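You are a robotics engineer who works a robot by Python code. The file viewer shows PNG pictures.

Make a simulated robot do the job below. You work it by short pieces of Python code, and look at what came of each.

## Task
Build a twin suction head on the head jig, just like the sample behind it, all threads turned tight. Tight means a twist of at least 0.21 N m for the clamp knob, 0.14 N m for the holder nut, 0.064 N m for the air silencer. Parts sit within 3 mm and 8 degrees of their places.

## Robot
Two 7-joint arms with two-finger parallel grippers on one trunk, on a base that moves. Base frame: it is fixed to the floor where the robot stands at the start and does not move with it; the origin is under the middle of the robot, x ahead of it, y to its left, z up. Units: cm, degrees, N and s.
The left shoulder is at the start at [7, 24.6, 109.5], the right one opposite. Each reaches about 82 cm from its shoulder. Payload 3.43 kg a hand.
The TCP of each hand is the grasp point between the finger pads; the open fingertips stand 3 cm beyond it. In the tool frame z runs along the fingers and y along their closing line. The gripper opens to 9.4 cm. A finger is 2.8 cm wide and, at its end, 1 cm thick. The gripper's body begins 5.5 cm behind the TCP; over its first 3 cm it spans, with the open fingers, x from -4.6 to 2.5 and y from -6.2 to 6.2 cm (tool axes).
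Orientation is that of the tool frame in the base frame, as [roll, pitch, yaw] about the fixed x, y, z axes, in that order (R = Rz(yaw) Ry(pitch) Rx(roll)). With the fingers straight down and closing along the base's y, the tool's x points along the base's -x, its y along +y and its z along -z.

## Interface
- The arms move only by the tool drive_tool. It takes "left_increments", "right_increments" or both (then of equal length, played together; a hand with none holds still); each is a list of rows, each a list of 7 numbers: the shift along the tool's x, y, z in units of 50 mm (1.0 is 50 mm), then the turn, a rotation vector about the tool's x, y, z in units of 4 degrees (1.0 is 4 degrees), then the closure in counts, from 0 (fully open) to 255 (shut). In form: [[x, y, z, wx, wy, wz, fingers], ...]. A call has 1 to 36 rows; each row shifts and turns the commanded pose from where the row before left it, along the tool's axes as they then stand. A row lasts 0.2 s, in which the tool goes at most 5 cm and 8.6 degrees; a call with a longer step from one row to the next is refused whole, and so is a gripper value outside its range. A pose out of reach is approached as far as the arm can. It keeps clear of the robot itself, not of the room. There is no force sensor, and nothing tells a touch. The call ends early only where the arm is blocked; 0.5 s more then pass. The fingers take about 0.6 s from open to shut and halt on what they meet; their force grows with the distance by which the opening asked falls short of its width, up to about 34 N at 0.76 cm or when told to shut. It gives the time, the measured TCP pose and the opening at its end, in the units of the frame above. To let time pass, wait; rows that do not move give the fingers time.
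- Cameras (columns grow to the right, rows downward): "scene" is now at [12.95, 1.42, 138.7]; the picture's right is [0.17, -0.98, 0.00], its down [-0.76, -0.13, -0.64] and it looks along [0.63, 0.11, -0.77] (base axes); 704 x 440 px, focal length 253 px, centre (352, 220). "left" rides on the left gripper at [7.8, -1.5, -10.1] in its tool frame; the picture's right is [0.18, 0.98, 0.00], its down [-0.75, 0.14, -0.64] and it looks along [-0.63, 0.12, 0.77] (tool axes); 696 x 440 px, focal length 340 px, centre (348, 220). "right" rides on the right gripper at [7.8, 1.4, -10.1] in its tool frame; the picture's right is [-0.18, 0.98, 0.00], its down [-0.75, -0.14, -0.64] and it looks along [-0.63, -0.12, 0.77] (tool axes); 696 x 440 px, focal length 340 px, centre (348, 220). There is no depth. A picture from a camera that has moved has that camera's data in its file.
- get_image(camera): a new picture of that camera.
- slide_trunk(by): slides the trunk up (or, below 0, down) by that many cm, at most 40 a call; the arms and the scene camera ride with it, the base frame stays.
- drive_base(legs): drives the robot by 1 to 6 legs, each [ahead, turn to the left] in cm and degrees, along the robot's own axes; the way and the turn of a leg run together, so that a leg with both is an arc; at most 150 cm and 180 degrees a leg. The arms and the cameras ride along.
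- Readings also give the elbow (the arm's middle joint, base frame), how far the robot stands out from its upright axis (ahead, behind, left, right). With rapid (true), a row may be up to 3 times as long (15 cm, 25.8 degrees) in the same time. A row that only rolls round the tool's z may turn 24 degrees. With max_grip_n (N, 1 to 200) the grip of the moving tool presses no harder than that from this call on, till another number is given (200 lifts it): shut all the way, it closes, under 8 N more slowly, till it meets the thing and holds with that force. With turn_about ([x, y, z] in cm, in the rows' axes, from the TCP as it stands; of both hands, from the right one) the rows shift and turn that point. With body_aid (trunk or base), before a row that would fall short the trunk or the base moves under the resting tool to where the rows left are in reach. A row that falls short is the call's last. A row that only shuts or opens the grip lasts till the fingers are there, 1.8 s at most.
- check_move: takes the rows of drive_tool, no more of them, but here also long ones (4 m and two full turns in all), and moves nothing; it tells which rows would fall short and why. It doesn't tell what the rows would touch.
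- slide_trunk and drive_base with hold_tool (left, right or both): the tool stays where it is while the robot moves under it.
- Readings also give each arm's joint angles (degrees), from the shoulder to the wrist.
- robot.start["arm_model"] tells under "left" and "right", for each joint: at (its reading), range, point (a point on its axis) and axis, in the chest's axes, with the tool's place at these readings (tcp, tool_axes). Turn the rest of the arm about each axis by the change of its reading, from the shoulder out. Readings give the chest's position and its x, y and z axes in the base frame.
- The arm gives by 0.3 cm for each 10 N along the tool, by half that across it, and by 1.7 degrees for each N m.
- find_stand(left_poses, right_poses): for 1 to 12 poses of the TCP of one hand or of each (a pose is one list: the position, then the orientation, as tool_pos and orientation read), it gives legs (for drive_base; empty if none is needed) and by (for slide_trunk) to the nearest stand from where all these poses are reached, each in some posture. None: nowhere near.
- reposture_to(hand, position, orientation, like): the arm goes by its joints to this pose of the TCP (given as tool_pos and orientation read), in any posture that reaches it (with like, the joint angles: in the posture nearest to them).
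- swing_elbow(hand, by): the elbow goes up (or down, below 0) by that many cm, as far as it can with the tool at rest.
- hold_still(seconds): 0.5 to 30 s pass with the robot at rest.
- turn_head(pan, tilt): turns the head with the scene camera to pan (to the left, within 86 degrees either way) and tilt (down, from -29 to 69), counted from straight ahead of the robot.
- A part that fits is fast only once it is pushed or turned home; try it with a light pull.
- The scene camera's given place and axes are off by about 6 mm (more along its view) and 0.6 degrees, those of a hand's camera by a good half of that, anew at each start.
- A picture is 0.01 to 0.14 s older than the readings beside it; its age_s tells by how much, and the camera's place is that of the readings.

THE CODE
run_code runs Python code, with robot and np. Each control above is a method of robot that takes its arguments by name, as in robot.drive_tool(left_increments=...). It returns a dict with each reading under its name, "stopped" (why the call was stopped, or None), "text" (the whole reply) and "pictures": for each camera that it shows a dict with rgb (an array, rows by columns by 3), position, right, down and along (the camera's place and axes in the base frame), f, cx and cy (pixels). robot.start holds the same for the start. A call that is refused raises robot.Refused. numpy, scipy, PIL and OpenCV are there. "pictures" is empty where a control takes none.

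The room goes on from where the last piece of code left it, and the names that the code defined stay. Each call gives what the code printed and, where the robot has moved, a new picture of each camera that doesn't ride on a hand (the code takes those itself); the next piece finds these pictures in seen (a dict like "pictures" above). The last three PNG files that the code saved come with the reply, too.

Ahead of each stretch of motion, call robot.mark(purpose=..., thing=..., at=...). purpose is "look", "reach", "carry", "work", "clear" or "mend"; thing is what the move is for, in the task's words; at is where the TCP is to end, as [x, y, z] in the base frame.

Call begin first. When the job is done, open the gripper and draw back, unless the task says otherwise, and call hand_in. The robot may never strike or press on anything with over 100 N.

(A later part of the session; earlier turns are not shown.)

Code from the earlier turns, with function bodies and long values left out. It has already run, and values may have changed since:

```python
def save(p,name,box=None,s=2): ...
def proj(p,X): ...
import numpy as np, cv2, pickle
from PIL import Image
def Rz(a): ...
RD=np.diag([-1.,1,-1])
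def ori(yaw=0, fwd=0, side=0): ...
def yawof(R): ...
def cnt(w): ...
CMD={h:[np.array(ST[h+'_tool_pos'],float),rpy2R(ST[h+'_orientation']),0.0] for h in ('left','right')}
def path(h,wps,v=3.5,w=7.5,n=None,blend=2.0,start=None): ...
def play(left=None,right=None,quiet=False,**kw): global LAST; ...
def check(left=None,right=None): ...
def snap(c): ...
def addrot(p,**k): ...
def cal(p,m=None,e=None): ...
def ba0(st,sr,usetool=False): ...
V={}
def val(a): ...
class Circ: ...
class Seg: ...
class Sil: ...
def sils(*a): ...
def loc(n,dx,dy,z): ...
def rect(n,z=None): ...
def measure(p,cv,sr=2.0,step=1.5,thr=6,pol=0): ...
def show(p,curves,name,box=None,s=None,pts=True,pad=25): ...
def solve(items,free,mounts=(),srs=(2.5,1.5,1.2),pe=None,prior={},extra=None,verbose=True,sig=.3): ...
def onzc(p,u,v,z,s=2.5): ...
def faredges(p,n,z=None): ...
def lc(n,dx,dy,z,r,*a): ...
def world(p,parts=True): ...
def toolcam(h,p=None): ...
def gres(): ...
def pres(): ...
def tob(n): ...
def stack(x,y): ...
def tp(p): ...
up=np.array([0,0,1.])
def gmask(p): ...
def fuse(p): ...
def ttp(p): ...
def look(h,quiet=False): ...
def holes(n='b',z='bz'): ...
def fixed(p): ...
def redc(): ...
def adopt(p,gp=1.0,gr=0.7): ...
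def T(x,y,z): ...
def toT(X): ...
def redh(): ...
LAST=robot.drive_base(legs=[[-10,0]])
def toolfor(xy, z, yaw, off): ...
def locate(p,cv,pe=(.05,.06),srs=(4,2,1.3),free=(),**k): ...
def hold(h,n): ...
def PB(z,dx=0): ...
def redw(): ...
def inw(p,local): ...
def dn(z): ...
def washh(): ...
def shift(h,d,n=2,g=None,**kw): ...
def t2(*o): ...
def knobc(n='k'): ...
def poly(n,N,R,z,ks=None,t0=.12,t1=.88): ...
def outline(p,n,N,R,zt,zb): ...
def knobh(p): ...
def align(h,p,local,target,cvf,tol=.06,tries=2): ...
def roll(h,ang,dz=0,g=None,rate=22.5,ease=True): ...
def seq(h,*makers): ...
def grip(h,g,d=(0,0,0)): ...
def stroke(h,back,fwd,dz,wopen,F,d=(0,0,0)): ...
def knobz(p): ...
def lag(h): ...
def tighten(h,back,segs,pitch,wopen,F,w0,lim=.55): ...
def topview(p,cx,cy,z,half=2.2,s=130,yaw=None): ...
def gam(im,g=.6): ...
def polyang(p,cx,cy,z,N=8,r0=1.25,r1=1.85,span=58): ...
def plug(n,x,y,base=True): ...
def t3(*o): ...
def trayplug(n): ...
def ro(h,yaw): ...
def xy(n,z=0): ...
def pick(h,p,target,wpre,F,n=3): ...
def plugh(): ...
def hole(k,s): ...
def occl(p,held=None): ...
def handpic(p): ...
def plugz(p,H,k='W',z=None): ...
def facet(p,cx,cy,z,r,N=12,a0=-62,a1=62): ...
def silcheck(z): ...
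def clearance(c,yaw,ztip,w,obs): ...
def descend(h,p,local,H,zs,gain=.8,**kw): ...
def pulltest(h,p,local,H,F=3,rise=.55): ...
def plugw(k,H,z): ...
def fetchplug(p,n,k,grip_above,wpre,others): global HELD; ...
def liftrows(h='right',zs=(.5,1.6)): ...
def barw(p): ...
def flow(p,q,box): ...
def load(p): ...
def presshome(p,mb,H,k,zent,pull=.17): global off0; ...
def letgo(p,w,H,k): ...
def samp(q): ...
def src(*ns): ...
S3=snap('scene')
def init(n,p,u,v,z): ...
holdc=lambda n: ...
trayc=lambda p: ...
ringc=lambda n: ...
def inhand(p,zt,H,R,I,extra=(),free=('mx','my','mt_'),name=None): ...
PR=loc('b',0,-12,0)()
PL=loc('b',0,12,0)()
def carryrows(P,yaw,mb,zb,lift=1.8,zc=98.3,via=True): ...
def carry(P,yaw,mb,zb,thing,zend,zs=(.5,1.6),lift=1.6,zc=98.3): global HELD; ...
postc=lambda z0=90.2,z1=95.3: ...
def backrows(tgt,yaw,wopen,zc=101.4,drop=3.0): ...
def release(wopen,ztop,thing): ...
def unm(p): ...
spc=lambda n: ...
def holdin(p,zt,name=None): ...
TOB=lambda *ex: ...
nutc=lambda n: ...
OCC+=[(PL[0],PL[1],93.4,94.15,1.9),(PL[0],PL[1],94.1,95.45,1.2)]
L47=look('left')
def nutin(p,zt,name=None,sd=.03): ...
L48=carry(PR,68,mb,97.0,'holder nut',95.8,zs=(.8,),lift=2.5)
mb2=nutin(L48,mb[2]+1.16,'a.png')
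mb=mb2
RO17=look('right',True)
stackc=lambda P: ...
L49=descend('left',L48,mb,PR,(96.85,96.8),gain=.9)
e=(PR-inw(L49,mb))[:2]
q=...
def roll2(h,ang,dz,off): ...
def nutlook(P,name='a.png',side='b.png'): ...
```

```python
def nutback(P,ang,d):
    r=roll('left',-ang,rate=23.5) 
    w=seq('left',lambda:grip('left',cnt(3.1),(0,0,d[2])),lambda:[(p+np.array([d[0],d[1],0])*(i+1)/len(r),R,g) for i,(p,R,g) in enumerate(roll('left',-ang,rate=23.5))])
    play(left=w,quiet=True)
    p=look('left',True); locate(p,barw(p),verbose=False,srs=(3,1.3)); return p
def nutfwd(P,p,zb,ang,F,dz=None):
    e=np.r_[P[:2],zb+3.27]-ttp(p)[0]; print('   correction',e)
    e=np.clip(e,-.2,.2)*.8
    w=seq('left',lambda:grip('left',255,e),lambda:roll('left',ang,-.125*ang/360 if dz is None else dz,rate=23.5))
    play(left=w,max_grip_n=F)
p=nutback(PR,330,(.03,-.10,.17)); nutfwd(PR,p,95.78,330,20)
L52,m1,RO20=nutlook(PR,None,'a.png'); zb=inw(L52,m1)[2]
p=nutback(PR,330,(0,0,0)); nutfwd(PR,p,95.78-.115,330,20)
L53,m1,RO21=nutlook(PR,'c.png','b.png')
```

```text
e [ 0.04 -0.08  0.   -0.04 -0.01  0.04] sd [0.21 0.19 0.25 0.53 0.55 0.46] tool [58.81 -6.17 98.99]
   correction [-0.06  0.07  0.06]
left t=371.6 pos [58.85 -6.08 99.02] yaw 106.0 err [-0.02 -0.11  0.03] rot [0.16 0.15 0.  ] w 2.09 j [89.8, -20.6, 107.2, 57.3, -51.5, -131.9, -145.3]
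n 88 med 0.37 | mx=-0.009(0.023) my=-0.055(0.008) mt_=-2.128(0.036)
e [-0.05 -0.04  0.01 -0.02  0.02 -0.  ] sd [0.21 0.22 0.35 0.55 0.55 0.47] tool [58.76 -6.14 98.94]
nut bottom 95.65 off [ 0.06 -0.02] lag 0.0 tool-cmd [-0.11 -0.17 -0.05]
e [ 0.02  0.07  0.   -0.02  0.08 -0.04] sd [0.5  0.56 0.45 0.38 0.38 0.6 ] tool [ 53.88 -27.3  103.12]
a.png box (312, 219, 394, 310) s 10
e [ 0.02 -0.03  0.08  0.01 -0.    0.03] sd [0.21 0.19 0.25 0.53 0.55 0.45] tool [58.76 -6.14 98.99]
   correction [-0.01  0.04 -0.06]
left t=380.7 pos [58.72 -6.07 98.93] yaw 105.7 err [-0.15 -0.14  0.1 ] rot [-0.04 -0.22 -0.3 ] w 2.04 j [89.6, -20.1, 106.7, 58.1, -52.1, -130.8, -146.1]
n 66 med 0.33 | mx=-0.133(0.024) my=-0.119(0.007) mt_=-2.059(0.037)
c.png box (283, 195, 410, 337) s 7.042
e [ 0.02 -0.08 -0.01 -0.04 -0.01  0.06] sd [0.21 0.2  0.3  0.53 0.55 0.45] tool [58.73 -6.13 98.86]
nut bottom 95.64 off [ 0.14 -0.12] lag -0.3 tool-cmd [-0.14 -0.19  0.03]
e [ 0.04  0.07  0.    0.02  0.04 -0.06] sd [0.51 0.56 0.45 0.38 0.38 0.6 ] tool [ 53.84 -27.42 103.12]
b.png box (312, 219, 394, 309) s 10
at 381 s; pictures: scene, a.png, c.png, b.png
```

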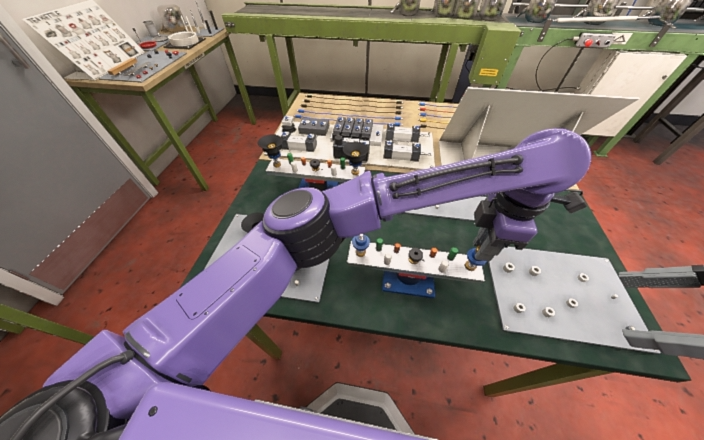

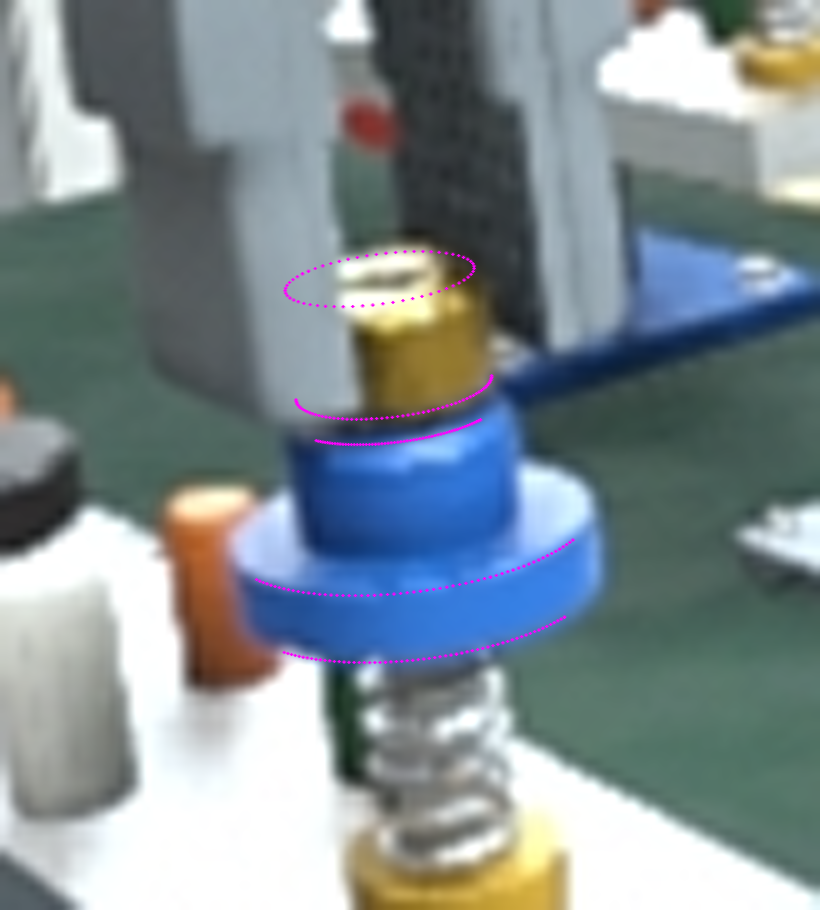

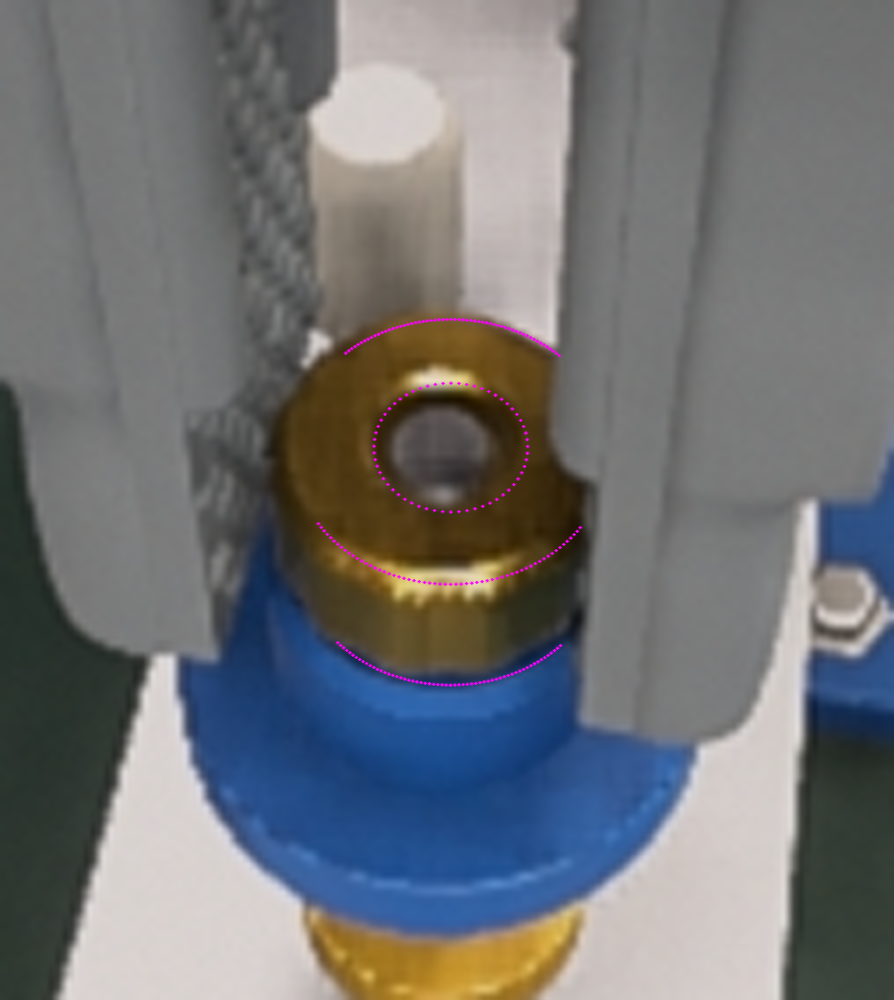

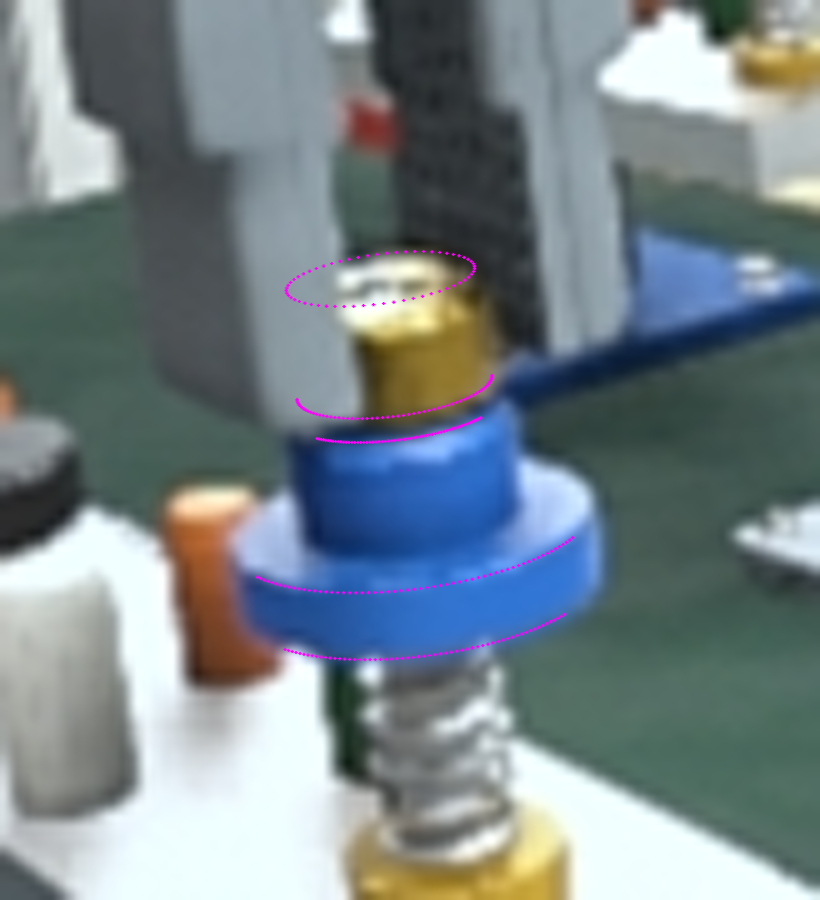

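```python
p=nutback(PR,330,(0,0,0.0)); Lb=p; RO22=look('right',True); nutfwd(PR,p,95.56,330,26)
L54=look('left',True); locate(L54,barw(L54),verbose=False,srs=(3,1.3)); print('lag',lag('left'))
RO23=look('right',True)
def strip(ps,box,s,name,g=.75):
    Image.fromarray(np.hstack([cv2.resize(np.ascontiguousarray(gam(p['rgb'][box[1]:box[3],box[0]:box[2]],g)),None,fx=s,fy=s,interpolation=cv2.INTER_CUBIC) for p in ps])).save(name)
strip([L52,L53,Lb,L54],(315,230,375,305),7,'a.png'); strip([RO20,RO21,RO22,RO23],(330,235,378,290),9,'b.png',1)
```

```text
e [ 0.08 -0.04  0.   -0.03 -0.03 -0.01] sd [0.21 0.18 0.24 0.53 0.55 0.45] tool [58.8  -6.02 98.83]
   correction [-0.04 -0.07  0.  ]
left t=389.5 pos [58.69 -6.06 98.66] yaw 106.3 err [-0.14 -0.07 -0.06] rot [-0.03  0.1   0.3 ] w 2.09 j [88.2, -20.7, 108.4, 57.7, -53.1, -132.8, -144.5]
e [ 0.06 -0.11  0.   -0.04 -0.02  0.05] sd [0.21 0.2  0.31 0.54 0.55 0.44] tool [58.75 -6.14 98.63]
lag 0.29999999999998295
at 389 s; pictures: scene, a.png, b.png
```

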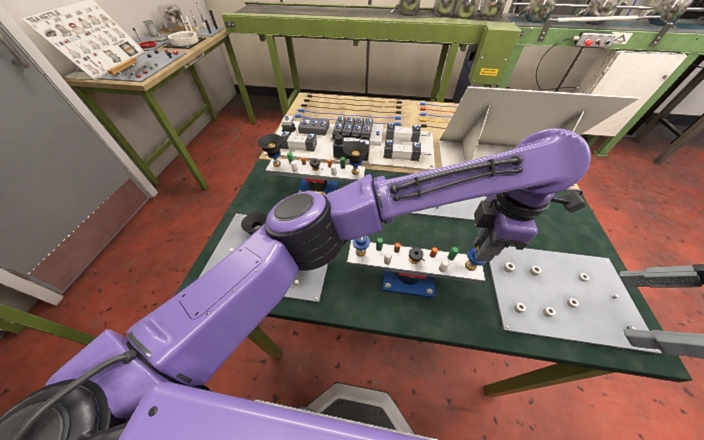

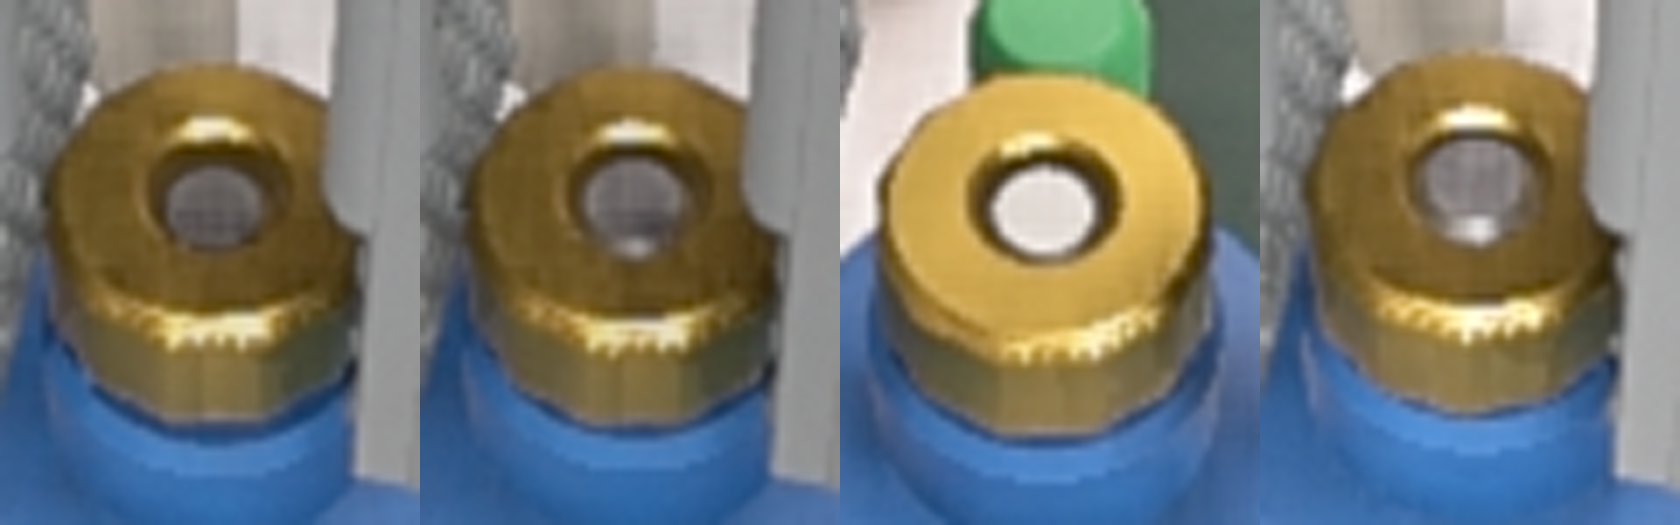

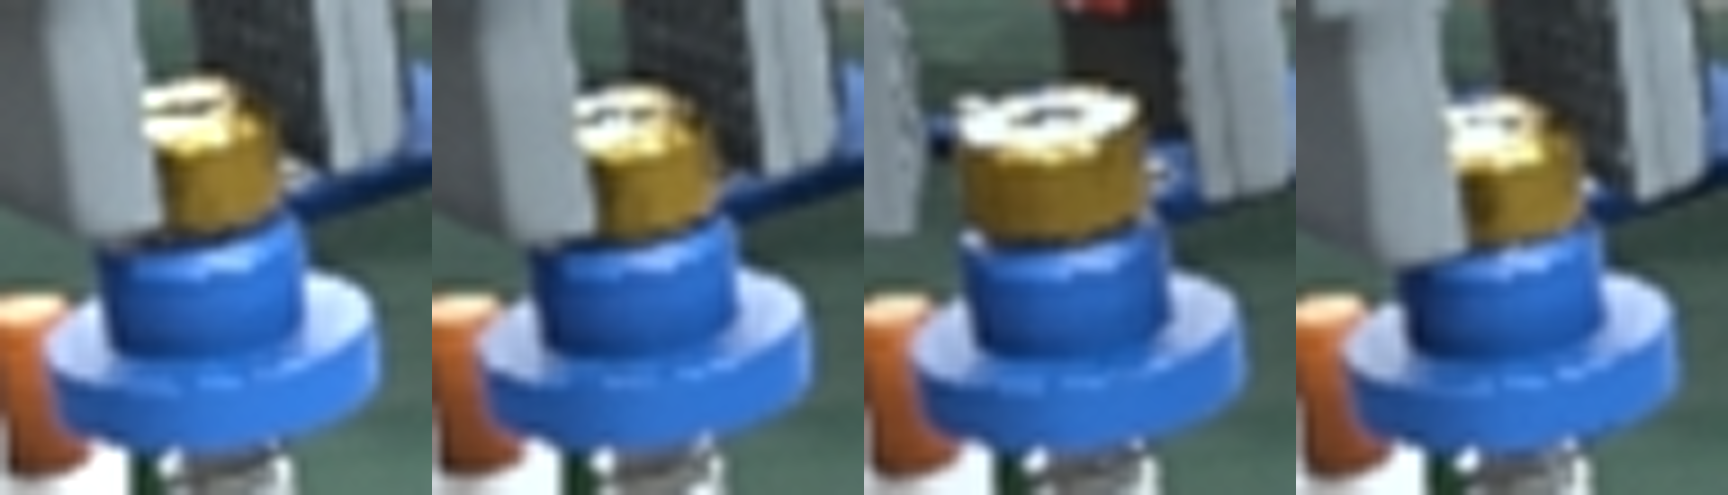

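```python
def unwrap(p,P,zb,A0,name=None,r=1.06):
    c=cal(p); A=np.radians(A0+np.linspace(-65,65,1040)); z=np.linspace(zb+1.25,zb-.2,200)
    Xw=np.stack([P[0]+r*np.cos(A)[None]+0*z[:,None],P[1]+r*np.sin(A)[None]+0*z[:,None],z[:,None]+0*A[None]],-1); uv=proj(c,Xw)-.5
    return gam(cv2.remap(p['rgb'],uv[...,0].astype(np.float32),uv[...,1].astype(np.float32),cv2.INTER_CUBIC),.75)
play(left=roll('left',7)+[(CMD['left'][0],CMD['left'][1]@Rz(15),255)],max_grip_n=28)
L55=look('left',True); locate(L55,barw(L55),verbose=False,srs=(3,1.3)); print('lag',lag('left'),yawof(ttp(L54)[1]),yawof(ttp(L55)[1]))
c=cal(L54)['position']; A0=np.degrees(np.arctan2(c[1]-PR[1],c[0]-PR[0]))-7
Image.fromarray(np.vstack([unwrap(L53,PR,95.54,A0),unwrap(L54,PR,95.43,A0),unwrap(L55,PR,95.43,A0)])).save('a.png')
for p,z in ((L52,95.66),(L53,95.55),(L54,95.44),(L55,95.44)): facet(p,PR[0],PR[1],z,1.04,a0=-50,a1=50)
strip([L54,L55],(315,230,375,305),10,'b.png')
```

```text
left t=390.4 pos [58.68 -6.03 98.66] yaw 91.4 err [-0.15 -0.04 -0.06] rot [ 0.1 -0.1  0.4] w 2.08 j [86.9, -21.0, 110.1, 57.9, -54.0, -134.7, -158.3]
e [ 0.03 -0.04  0.   -0.03 -0.02  0.01] sd [0.21 0.19 0.24 0.53 0.55 0.45] tool [58.72 -6.13 98.67]
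lag 0.3999127334930961 106.36092448193708 91.367082170923
  facet world 16.2 in grip 0.2 amp 0.0221 rms 0.0103
  facet world 16.0 in grip 0.3 amp 0.0084 rms 0.0084
  facet world 21.3 in grip 4.9 amp 0.0122 rms 0.0154
  facet world 27.0 in grip 25.6 amp 0.0185 rms 0.0227
at 390 s; pictures: scene, a.png, b.png
```

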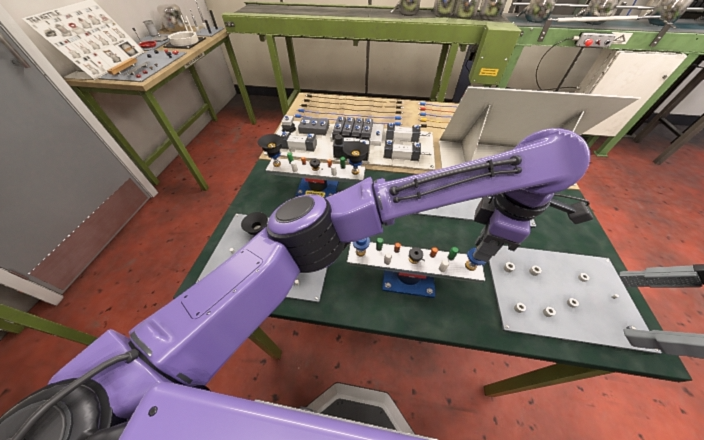

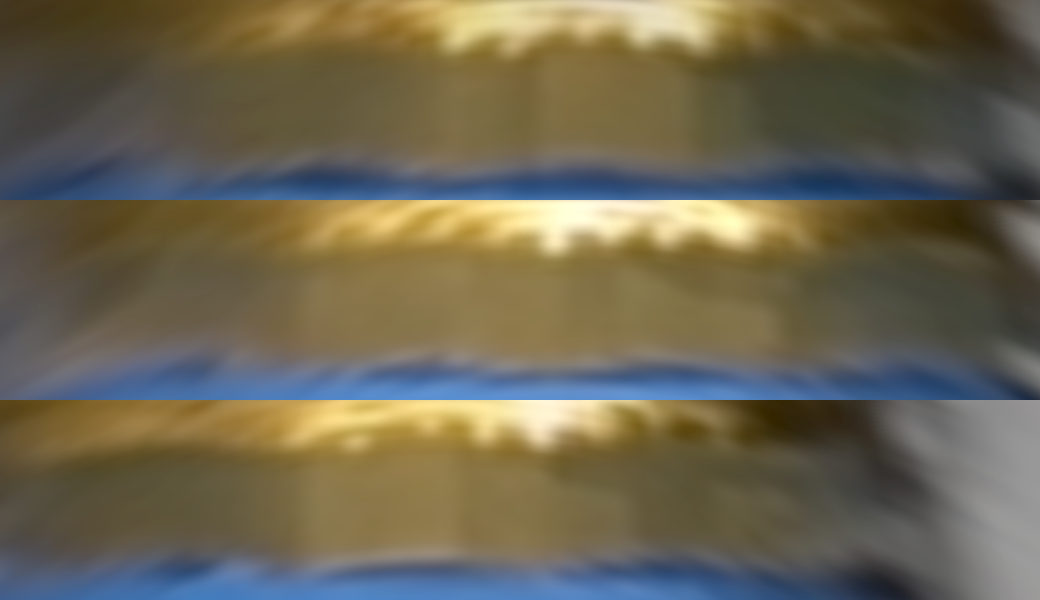

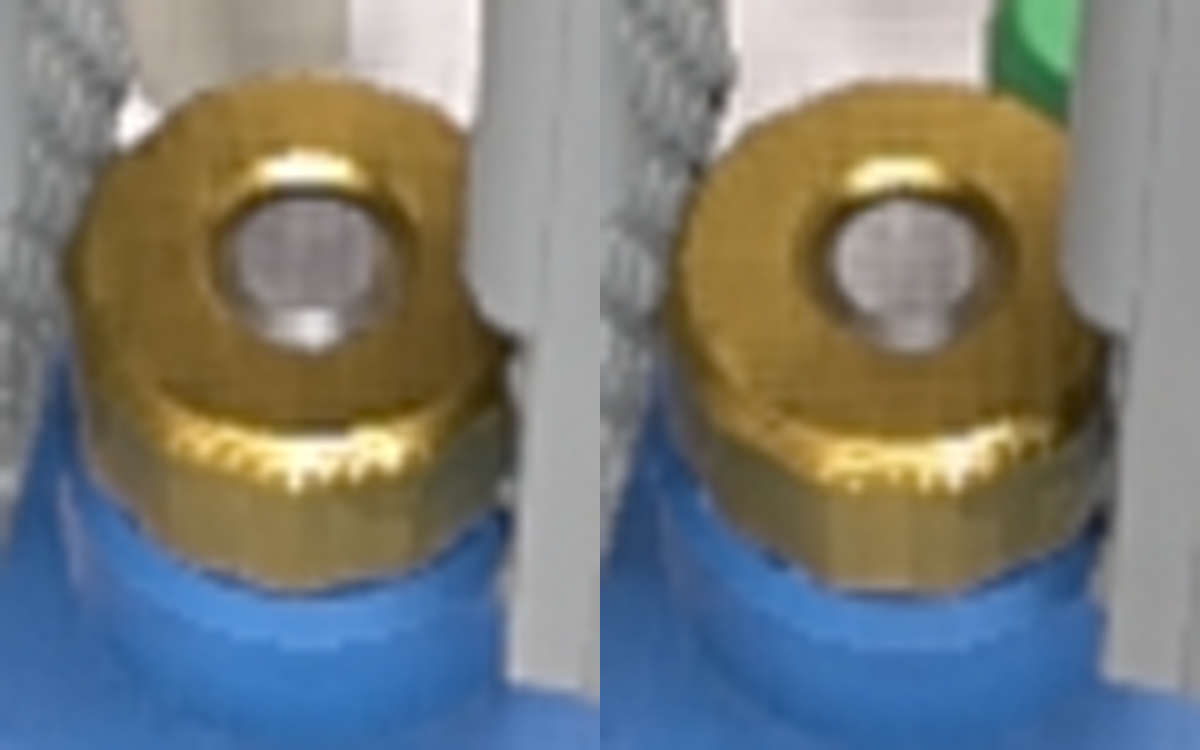

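```python
def backrows(tgt,yaw,wopen,zc=101.4,drop=3.0,y0=None):
    c=CMD['left'][0]; y0=yawof(CMD['left'][1]) if y0 is None else y0; ct=toT(c); et=toT(tgt)
    k=np.clip((18.5-ct[1])/(et[1]-ct[1]),.2,.75); m=c+(tgt-c)*k; m[2]=zc
    top=tgt+drop*up; m2=top+(m-top)*[.22,.22,.5]
    return path('left',[(m,ori(y0+(yaw-y0)*k),None),(m2,ori(yaw-(yaw-y0)*.15*(1-k)),cnt(wopen)),(top,ori(yaw),None),(tgt,None,None)],v=3.6,w=8.2,blend=1.3)
c=CMD['left'][0]
tgt=xy('n2',86.2)
w0=seq('left',lambda:grip('left',cnt(3.1)),lambda:path('left',[(np.r_[c[:2],101.0],None,None)],v=3.0,n=2))
w=seq('left',lambda:w0,lambda:backrows(tgt,-78,3.0,zc=101.4,drop=5,y0=yawof(CMD['left'][1])-360),lambda:hold('left',1))
print(np.round([np.r_[toT(q[0]),yawof(q[1])] for q in w],1)[::2],len(w)); r=check(left=w)
assert 'every row is in reach' in r['text']
robot.mark(purpose='clear',thing='holder nut',at=[float(c[0]),float(c[1]),101.0]); play(left=w0,quiet=True)
OCC+=[(PR[0],PR[1],95.4,96.65,1.1)]
robot.mark(purpose='reach',thing='holder nut',at=[float(x) for x in tgt])
play(left=w[len(w0):])
L56=look('left'); locate(L56,trayc(L56)+nutc('n2')+[Circ('c1x','c1y','c1T','cRR'),Circ('c2x','c2y','c2T','cRR')]); print('to go',xy('n2',86.05)-ttp(L56)[0])
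save(L56,'a.png',s=2.5); RO24=look('right',True); save(RO24,'c.png',box=(240,180,440,360),s=5)
```

```text
[[   0.1  -11.9   98.7   91. ]
 [   0.1  -11.9  101.    91. ]
 [   0.    -9.7  101.   100. ]
 [  -0.1   -5.9  101.1  115.7]
 [  -0.2   -2.1  101.1  131.5]
 [  -0.3    1.8  101.2  147.2]
 [  -0.5    5.6  101.2  162.9]
 [  -0.6    9.4  101.3  178.6]
 [  -0.7   13.3  101.3 -165.7]
 [  -0.8   17.1  101.4 -150. ]
 [  -0.9   20.7  100.5 -134.3]
 [  -1.    24.2   99.1 -118.6]
 [  -1.2   27.7   97.7 -102.8]
 [  -1.3   31.3   95.9  -87.4]
 [  -1.4   34.6   90.2  -78. ]
 [  -1.4   34.6   86.2  -78. ]] 32
every row is in reach
left t=397.7 pos [43.32 38.06 86.14] yaw -78.0 err [-0.22  0.06 -0.06] rot [ 0.02 -0.1  -0.  ] w 3.07 j [103.7, 72.4, 67.3, 124.8, -63.5, -95.4, -13.6]
left #190 tool [43.38 38.01 86.15] yaw -78.00 tilt [ 0.02 -0.11] | minus cmd [-0.16  0.01 -0.05] cam-reading [ 0.11 -0.1   0.02]
n 216 med 0.18 | 
e [ 0.05 -0.08 -0.07  0.02 -0.01  0.03] sd [0.1  0.11 0.09 0.46 0.3  0.37] tool [43.43 37.93 86.08]
to go [ 0.11  0.06 -0.03]
at 398 s; pictures: scene, a.png, c.png
```

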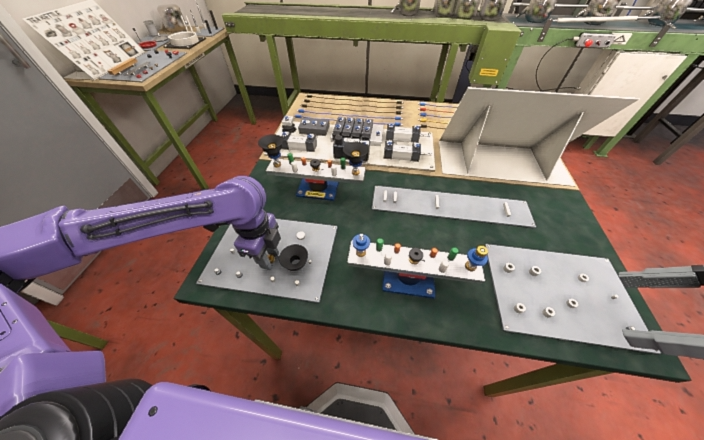

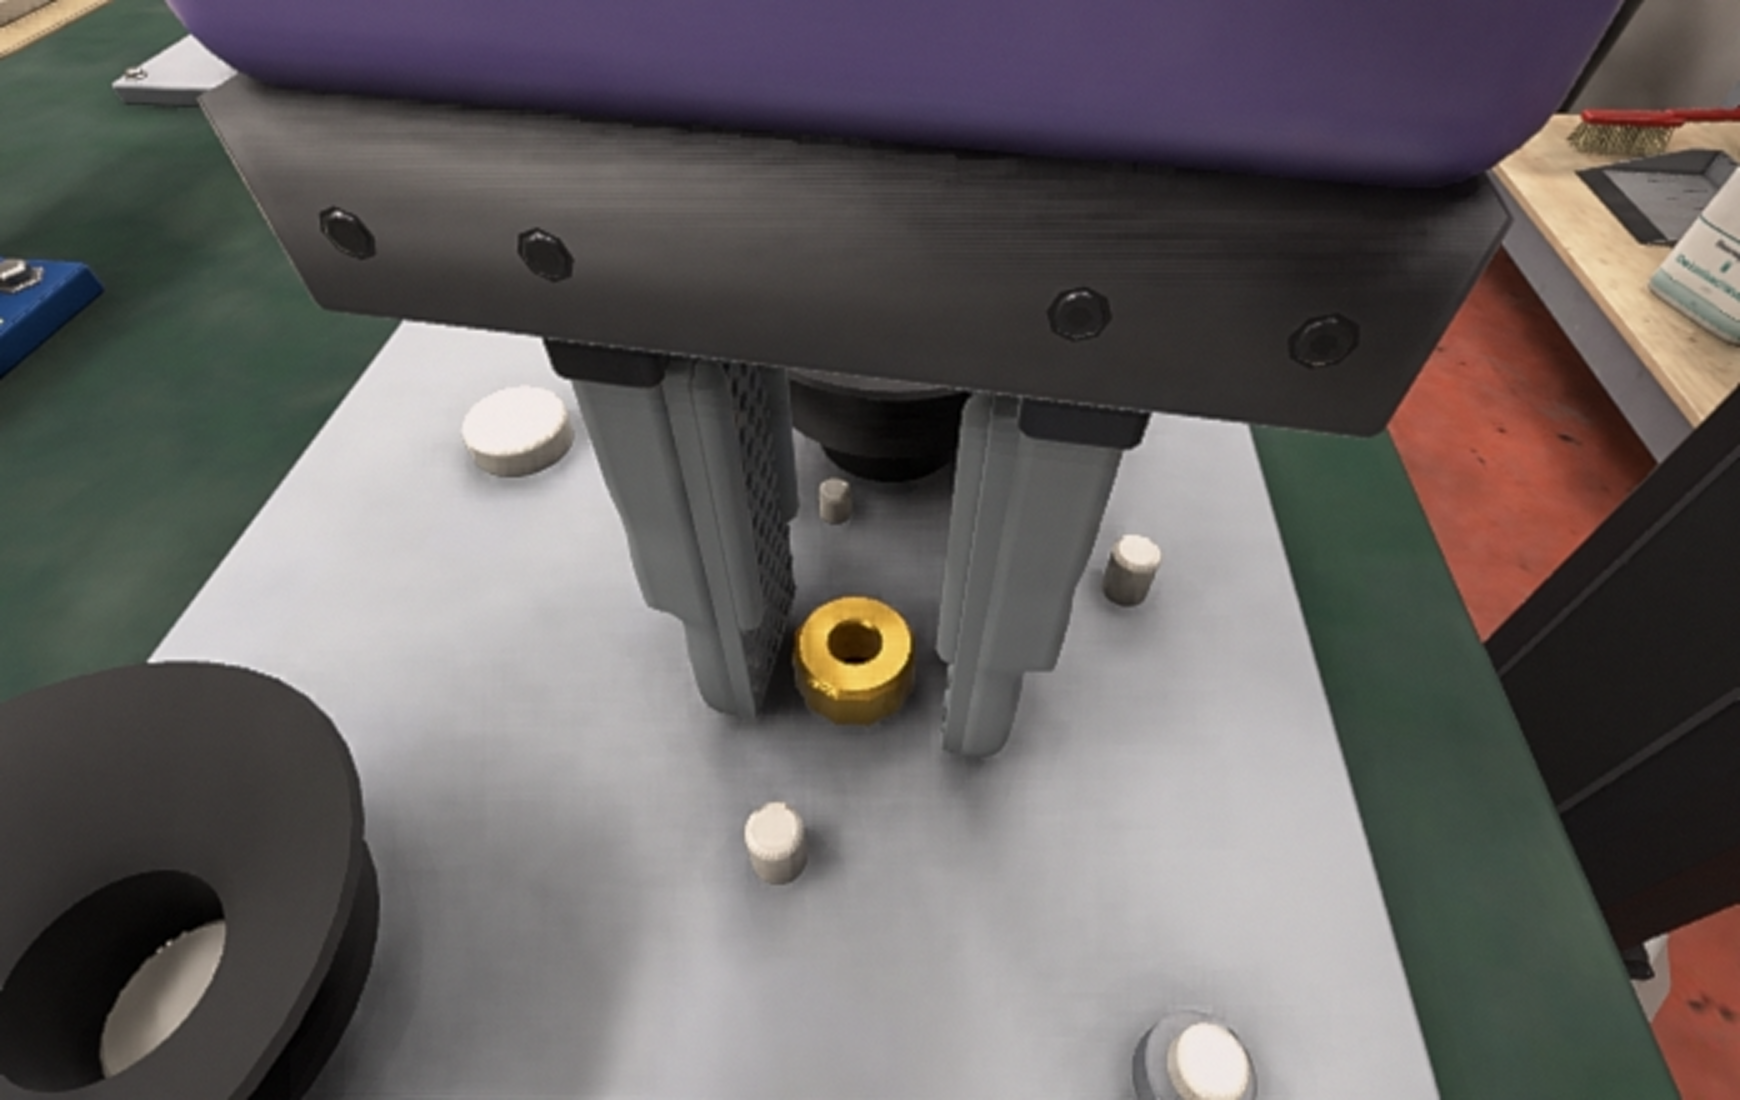

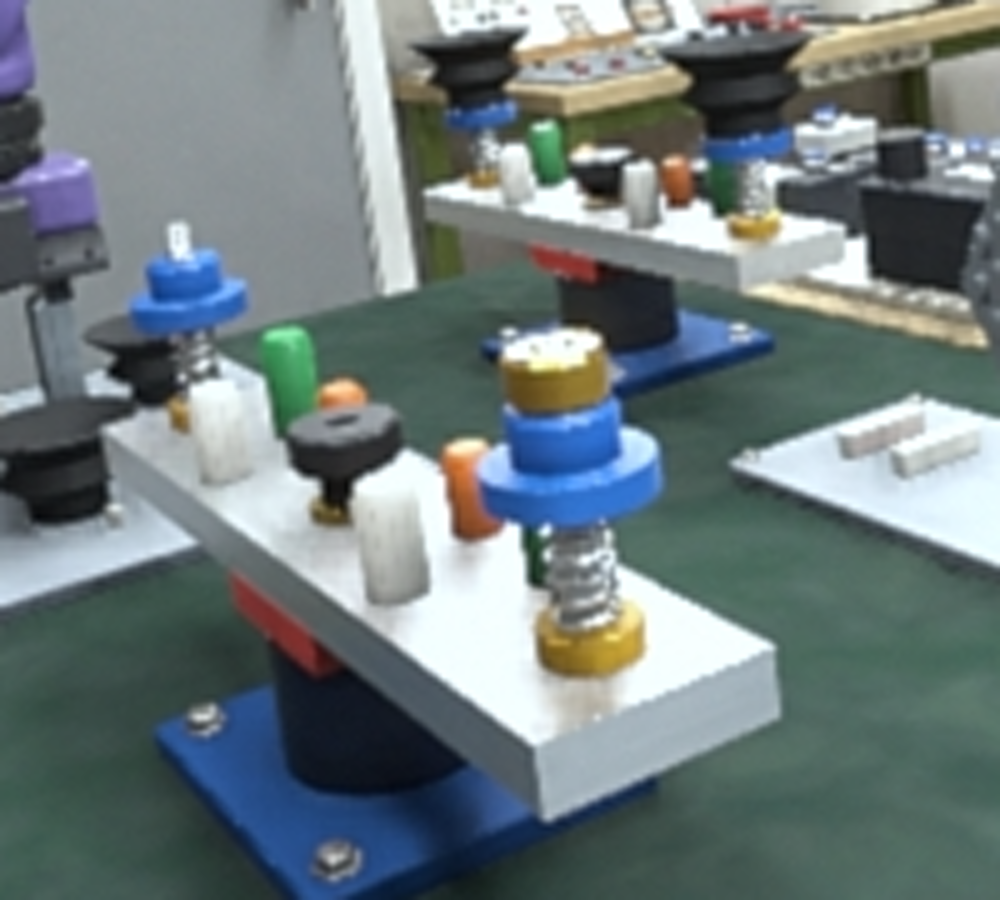

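```python
play(left=grip('left',255,(xy('n2',86.08)-ttp(L56)[0])*.8),max_grip_n=20)
L57=look('left'); locate(L57,trayc(L57)+[Circ('c1x','c1y','c1T','cRR'),Circ('c2x','c2y','c2T','cRR')])
mb=nutin(L57,83.96-ttp(L57)[0][2]); print(mb)
assert 1.95<L57['w']<2.2
w=seq('left',lambda:liftrows('left',(.8,2.6)),lambda:carryrows(PL,66,mb,97.0,lift=2.2))
print(np.round([np.r_[toT(q[0]),yawof(q[1])] for q in w],1)[::2],len(w))
e=w[-1]; ww=[w[3],w[8],w[14],w[-1]]+[(e[0]-1.2*up,e[1]@Rz(a),255) for a in range(0,331,30)]+[(e[0]-1.2*up,e[1]@Rz(340),255)]
r=check(left=ww); assert 'every row is in reach' in r['text']
L58=carry(PL,66,mb,97.0,'holder nut',95.9,zs=(.8,2.6),lift=2.2)
HELD=(mb[2],mb[2]+1.2,1.1)
mb2=nutin(L58,mb[2]+1.16,'a.png'); print(mb,mb2)
locate(L58,barw(L58)); print('to go',PL-inw(L58,mb))
show(L58,stackc(PL)+rect('b'),'c.png',box=(250,200,450,400));
```

```text
left t=398.4 pos [43.56 38.   86.1 ] yaw -78.0 err [-0.06 -0.05 -0.1 ] rot [ 0.02 -0.1  -0.  ] w 2.09 j [103.8, 72.3, 67.3, 124.6, -63.3, -95.5, -13.7]
left #192 tool [43.48 38.   86.13] yaw -77.97 tilt [ 0.04 -0.12] | minus cmd [-0.14 -0.05 -0.07] cam-reading [-0.17 -0.    0.07]
n 94 med 0.14 | 
e [ 0.02 -0.02 -0.    0.05 -0.04 -0.02] sd [0.13 0.12 0.09 0.48 0.36 0.39] tool [43.51 37.98 86.13]
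n 100 med 0.21 | mx=-0.033(0.016) my=-0.024(0.007) mt_=-2.151(0.025)
[-0.03 -0.02 -3.31]
[[ -1.3  34.6  87.  -78. ]
 [ -1.3  34.6  90.  -78. ]
 [ -1.2  32.6  94.2 -67.4]
 [ -1.   30.   97.3 -53.2]
 [ -0.9  27.9  98.2 -39.1]
 [ -0.8  25.9  99.  -24.9]
 [ -0.7  23.8  99.9 -10.8]
 [ -0.5  21.7 100.8   3.4]
 [ -0.4  19.6 101.7  17.5]
 [ -0.3  17.4 101.8  31.7]
 [ -0.2  15.2 101.6  45.8]
 [ -0.   13.  101.4  59.9]
 [  0.   12.  100.3  66. ]] 25
every row is in reach
left t=404.0 pos [ 51.48  16.82 100.33] yaw 65.9 err [-0.13 -0.04  0.02] rot [-0.07 -0.41 -0.1 ] w 0.03 j [138.8, 20.5, 55.0, 106.9, -24.8, -81.3, 136.7]
left #193 tool [ 51.53  16.87 100.29] yaw 65.91 tilt [-0.04 -0.35] | minus cmd [-0.08  0.02 -0.02] cam-reading [ 0.11  0.11 -0.07]
Traceback (most recent call last):
  File "code139", line 11, in <module>
    mb2=nutin(L58,mb[2]+1.16,'a.png'); print(mb,mb2)
  File "code131", line 6, in nutin
    solve([(q,c) for c in cv],['mx','my','mt_'],srs=(4,2,1.2),prior={'mt_':(zt,sd)})
    ~~~~~^^^^^^^^^^^^^^^^^^^^^^^^^^^^^^^^^^^^^^^^^^^^^^^^^^^^^^^^^^^^^^^^^^^^^^^^^^^
  File "code12", line 96, in solve
    x=get(); wt=np.concatenate([np.full(len(m[1][0]),min(1,(6/len(m[1][0]))**.5)) for m in M])/sig
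                ~~~~~~~~~~~~~~^^^^^^^^^^^^^^^^^^^^^^^^^^^^^^^^^^^^^^^^^^^^^^^^^^^^^^^^^^^^^^^^
ValueError: need at least one array to concatenate
at 404 s; pictures: scene
```

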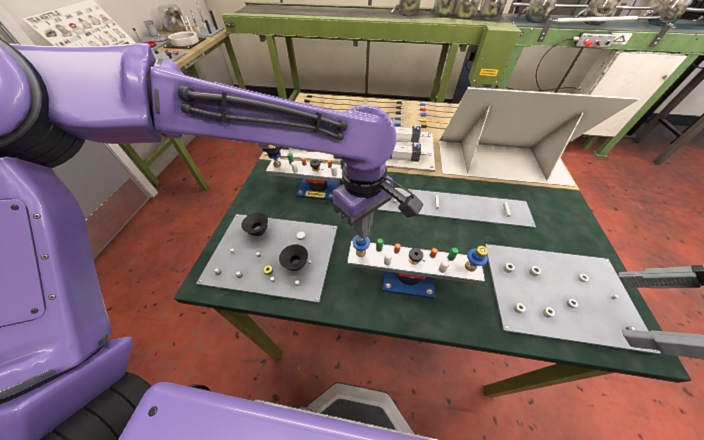

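```python
S5=snap('scene'); S5['e']=S3['e']
solve([(S5,c) for c in faredges(S5,'lt','rtz')+faredges(S5,'rt','rtz')],[],pe=(.3,.3),srs=(3,1.5)); print(S5['e'])
save(S5,'a.png',box=(190,200,350,310),s=10)
strip([L47,L57],(290,200,410,330),7,'b.png')
save(L58,'c.png',s=2.5)
print(LAST['text'][:1500])
```

```text
n 220 med 0.08 | 
[-0.02  0.01 -0.03  0.   -0.02 -0.01]
time_s: 404.0
left_tool_pos: [51.48, 16.82, 100.33]
left_orientation: [-179.6, 0.1, -114.1]
left_gripper_width: 0.03
left_joint angles: [138.8, 20.5, 55.0, 106.9, -24.8, -81.3, 136.7]
left_elbow: [28.16, 38.89, 129.52]
right_tool_pos: [53.82, -27.44, 103.03]
right_orientation: [179.9, 40.1, -95.0]
right_gripper_width: 9.19
right_joint angles: [128.3, 118.4, 77.3, 125.9, -19.6, -115.1, -11.8]
right_elbow: [24.85, -50.07, 102.39]
left joints allow a turn about the tool's z of: [360.0, -80.0]
trunk travel left (down, up): [-67.6, 16.4]
robot x, y, heading: [11.58, 0.31, 16.2]
stands out: [48.4, 27.2, 39.5, 57.7]
chest position: [11.7, 0.2, 109.58]
chest axes: [[0.9601, 0.2796, -0.0002], [-0.2796, 0.9601, 0.0], [0.0002, 0.0001, 1.0]]
head pan, tilt: [10.0, 50.2]
at 404 s; pictures: a.png, b.png, c.png
```

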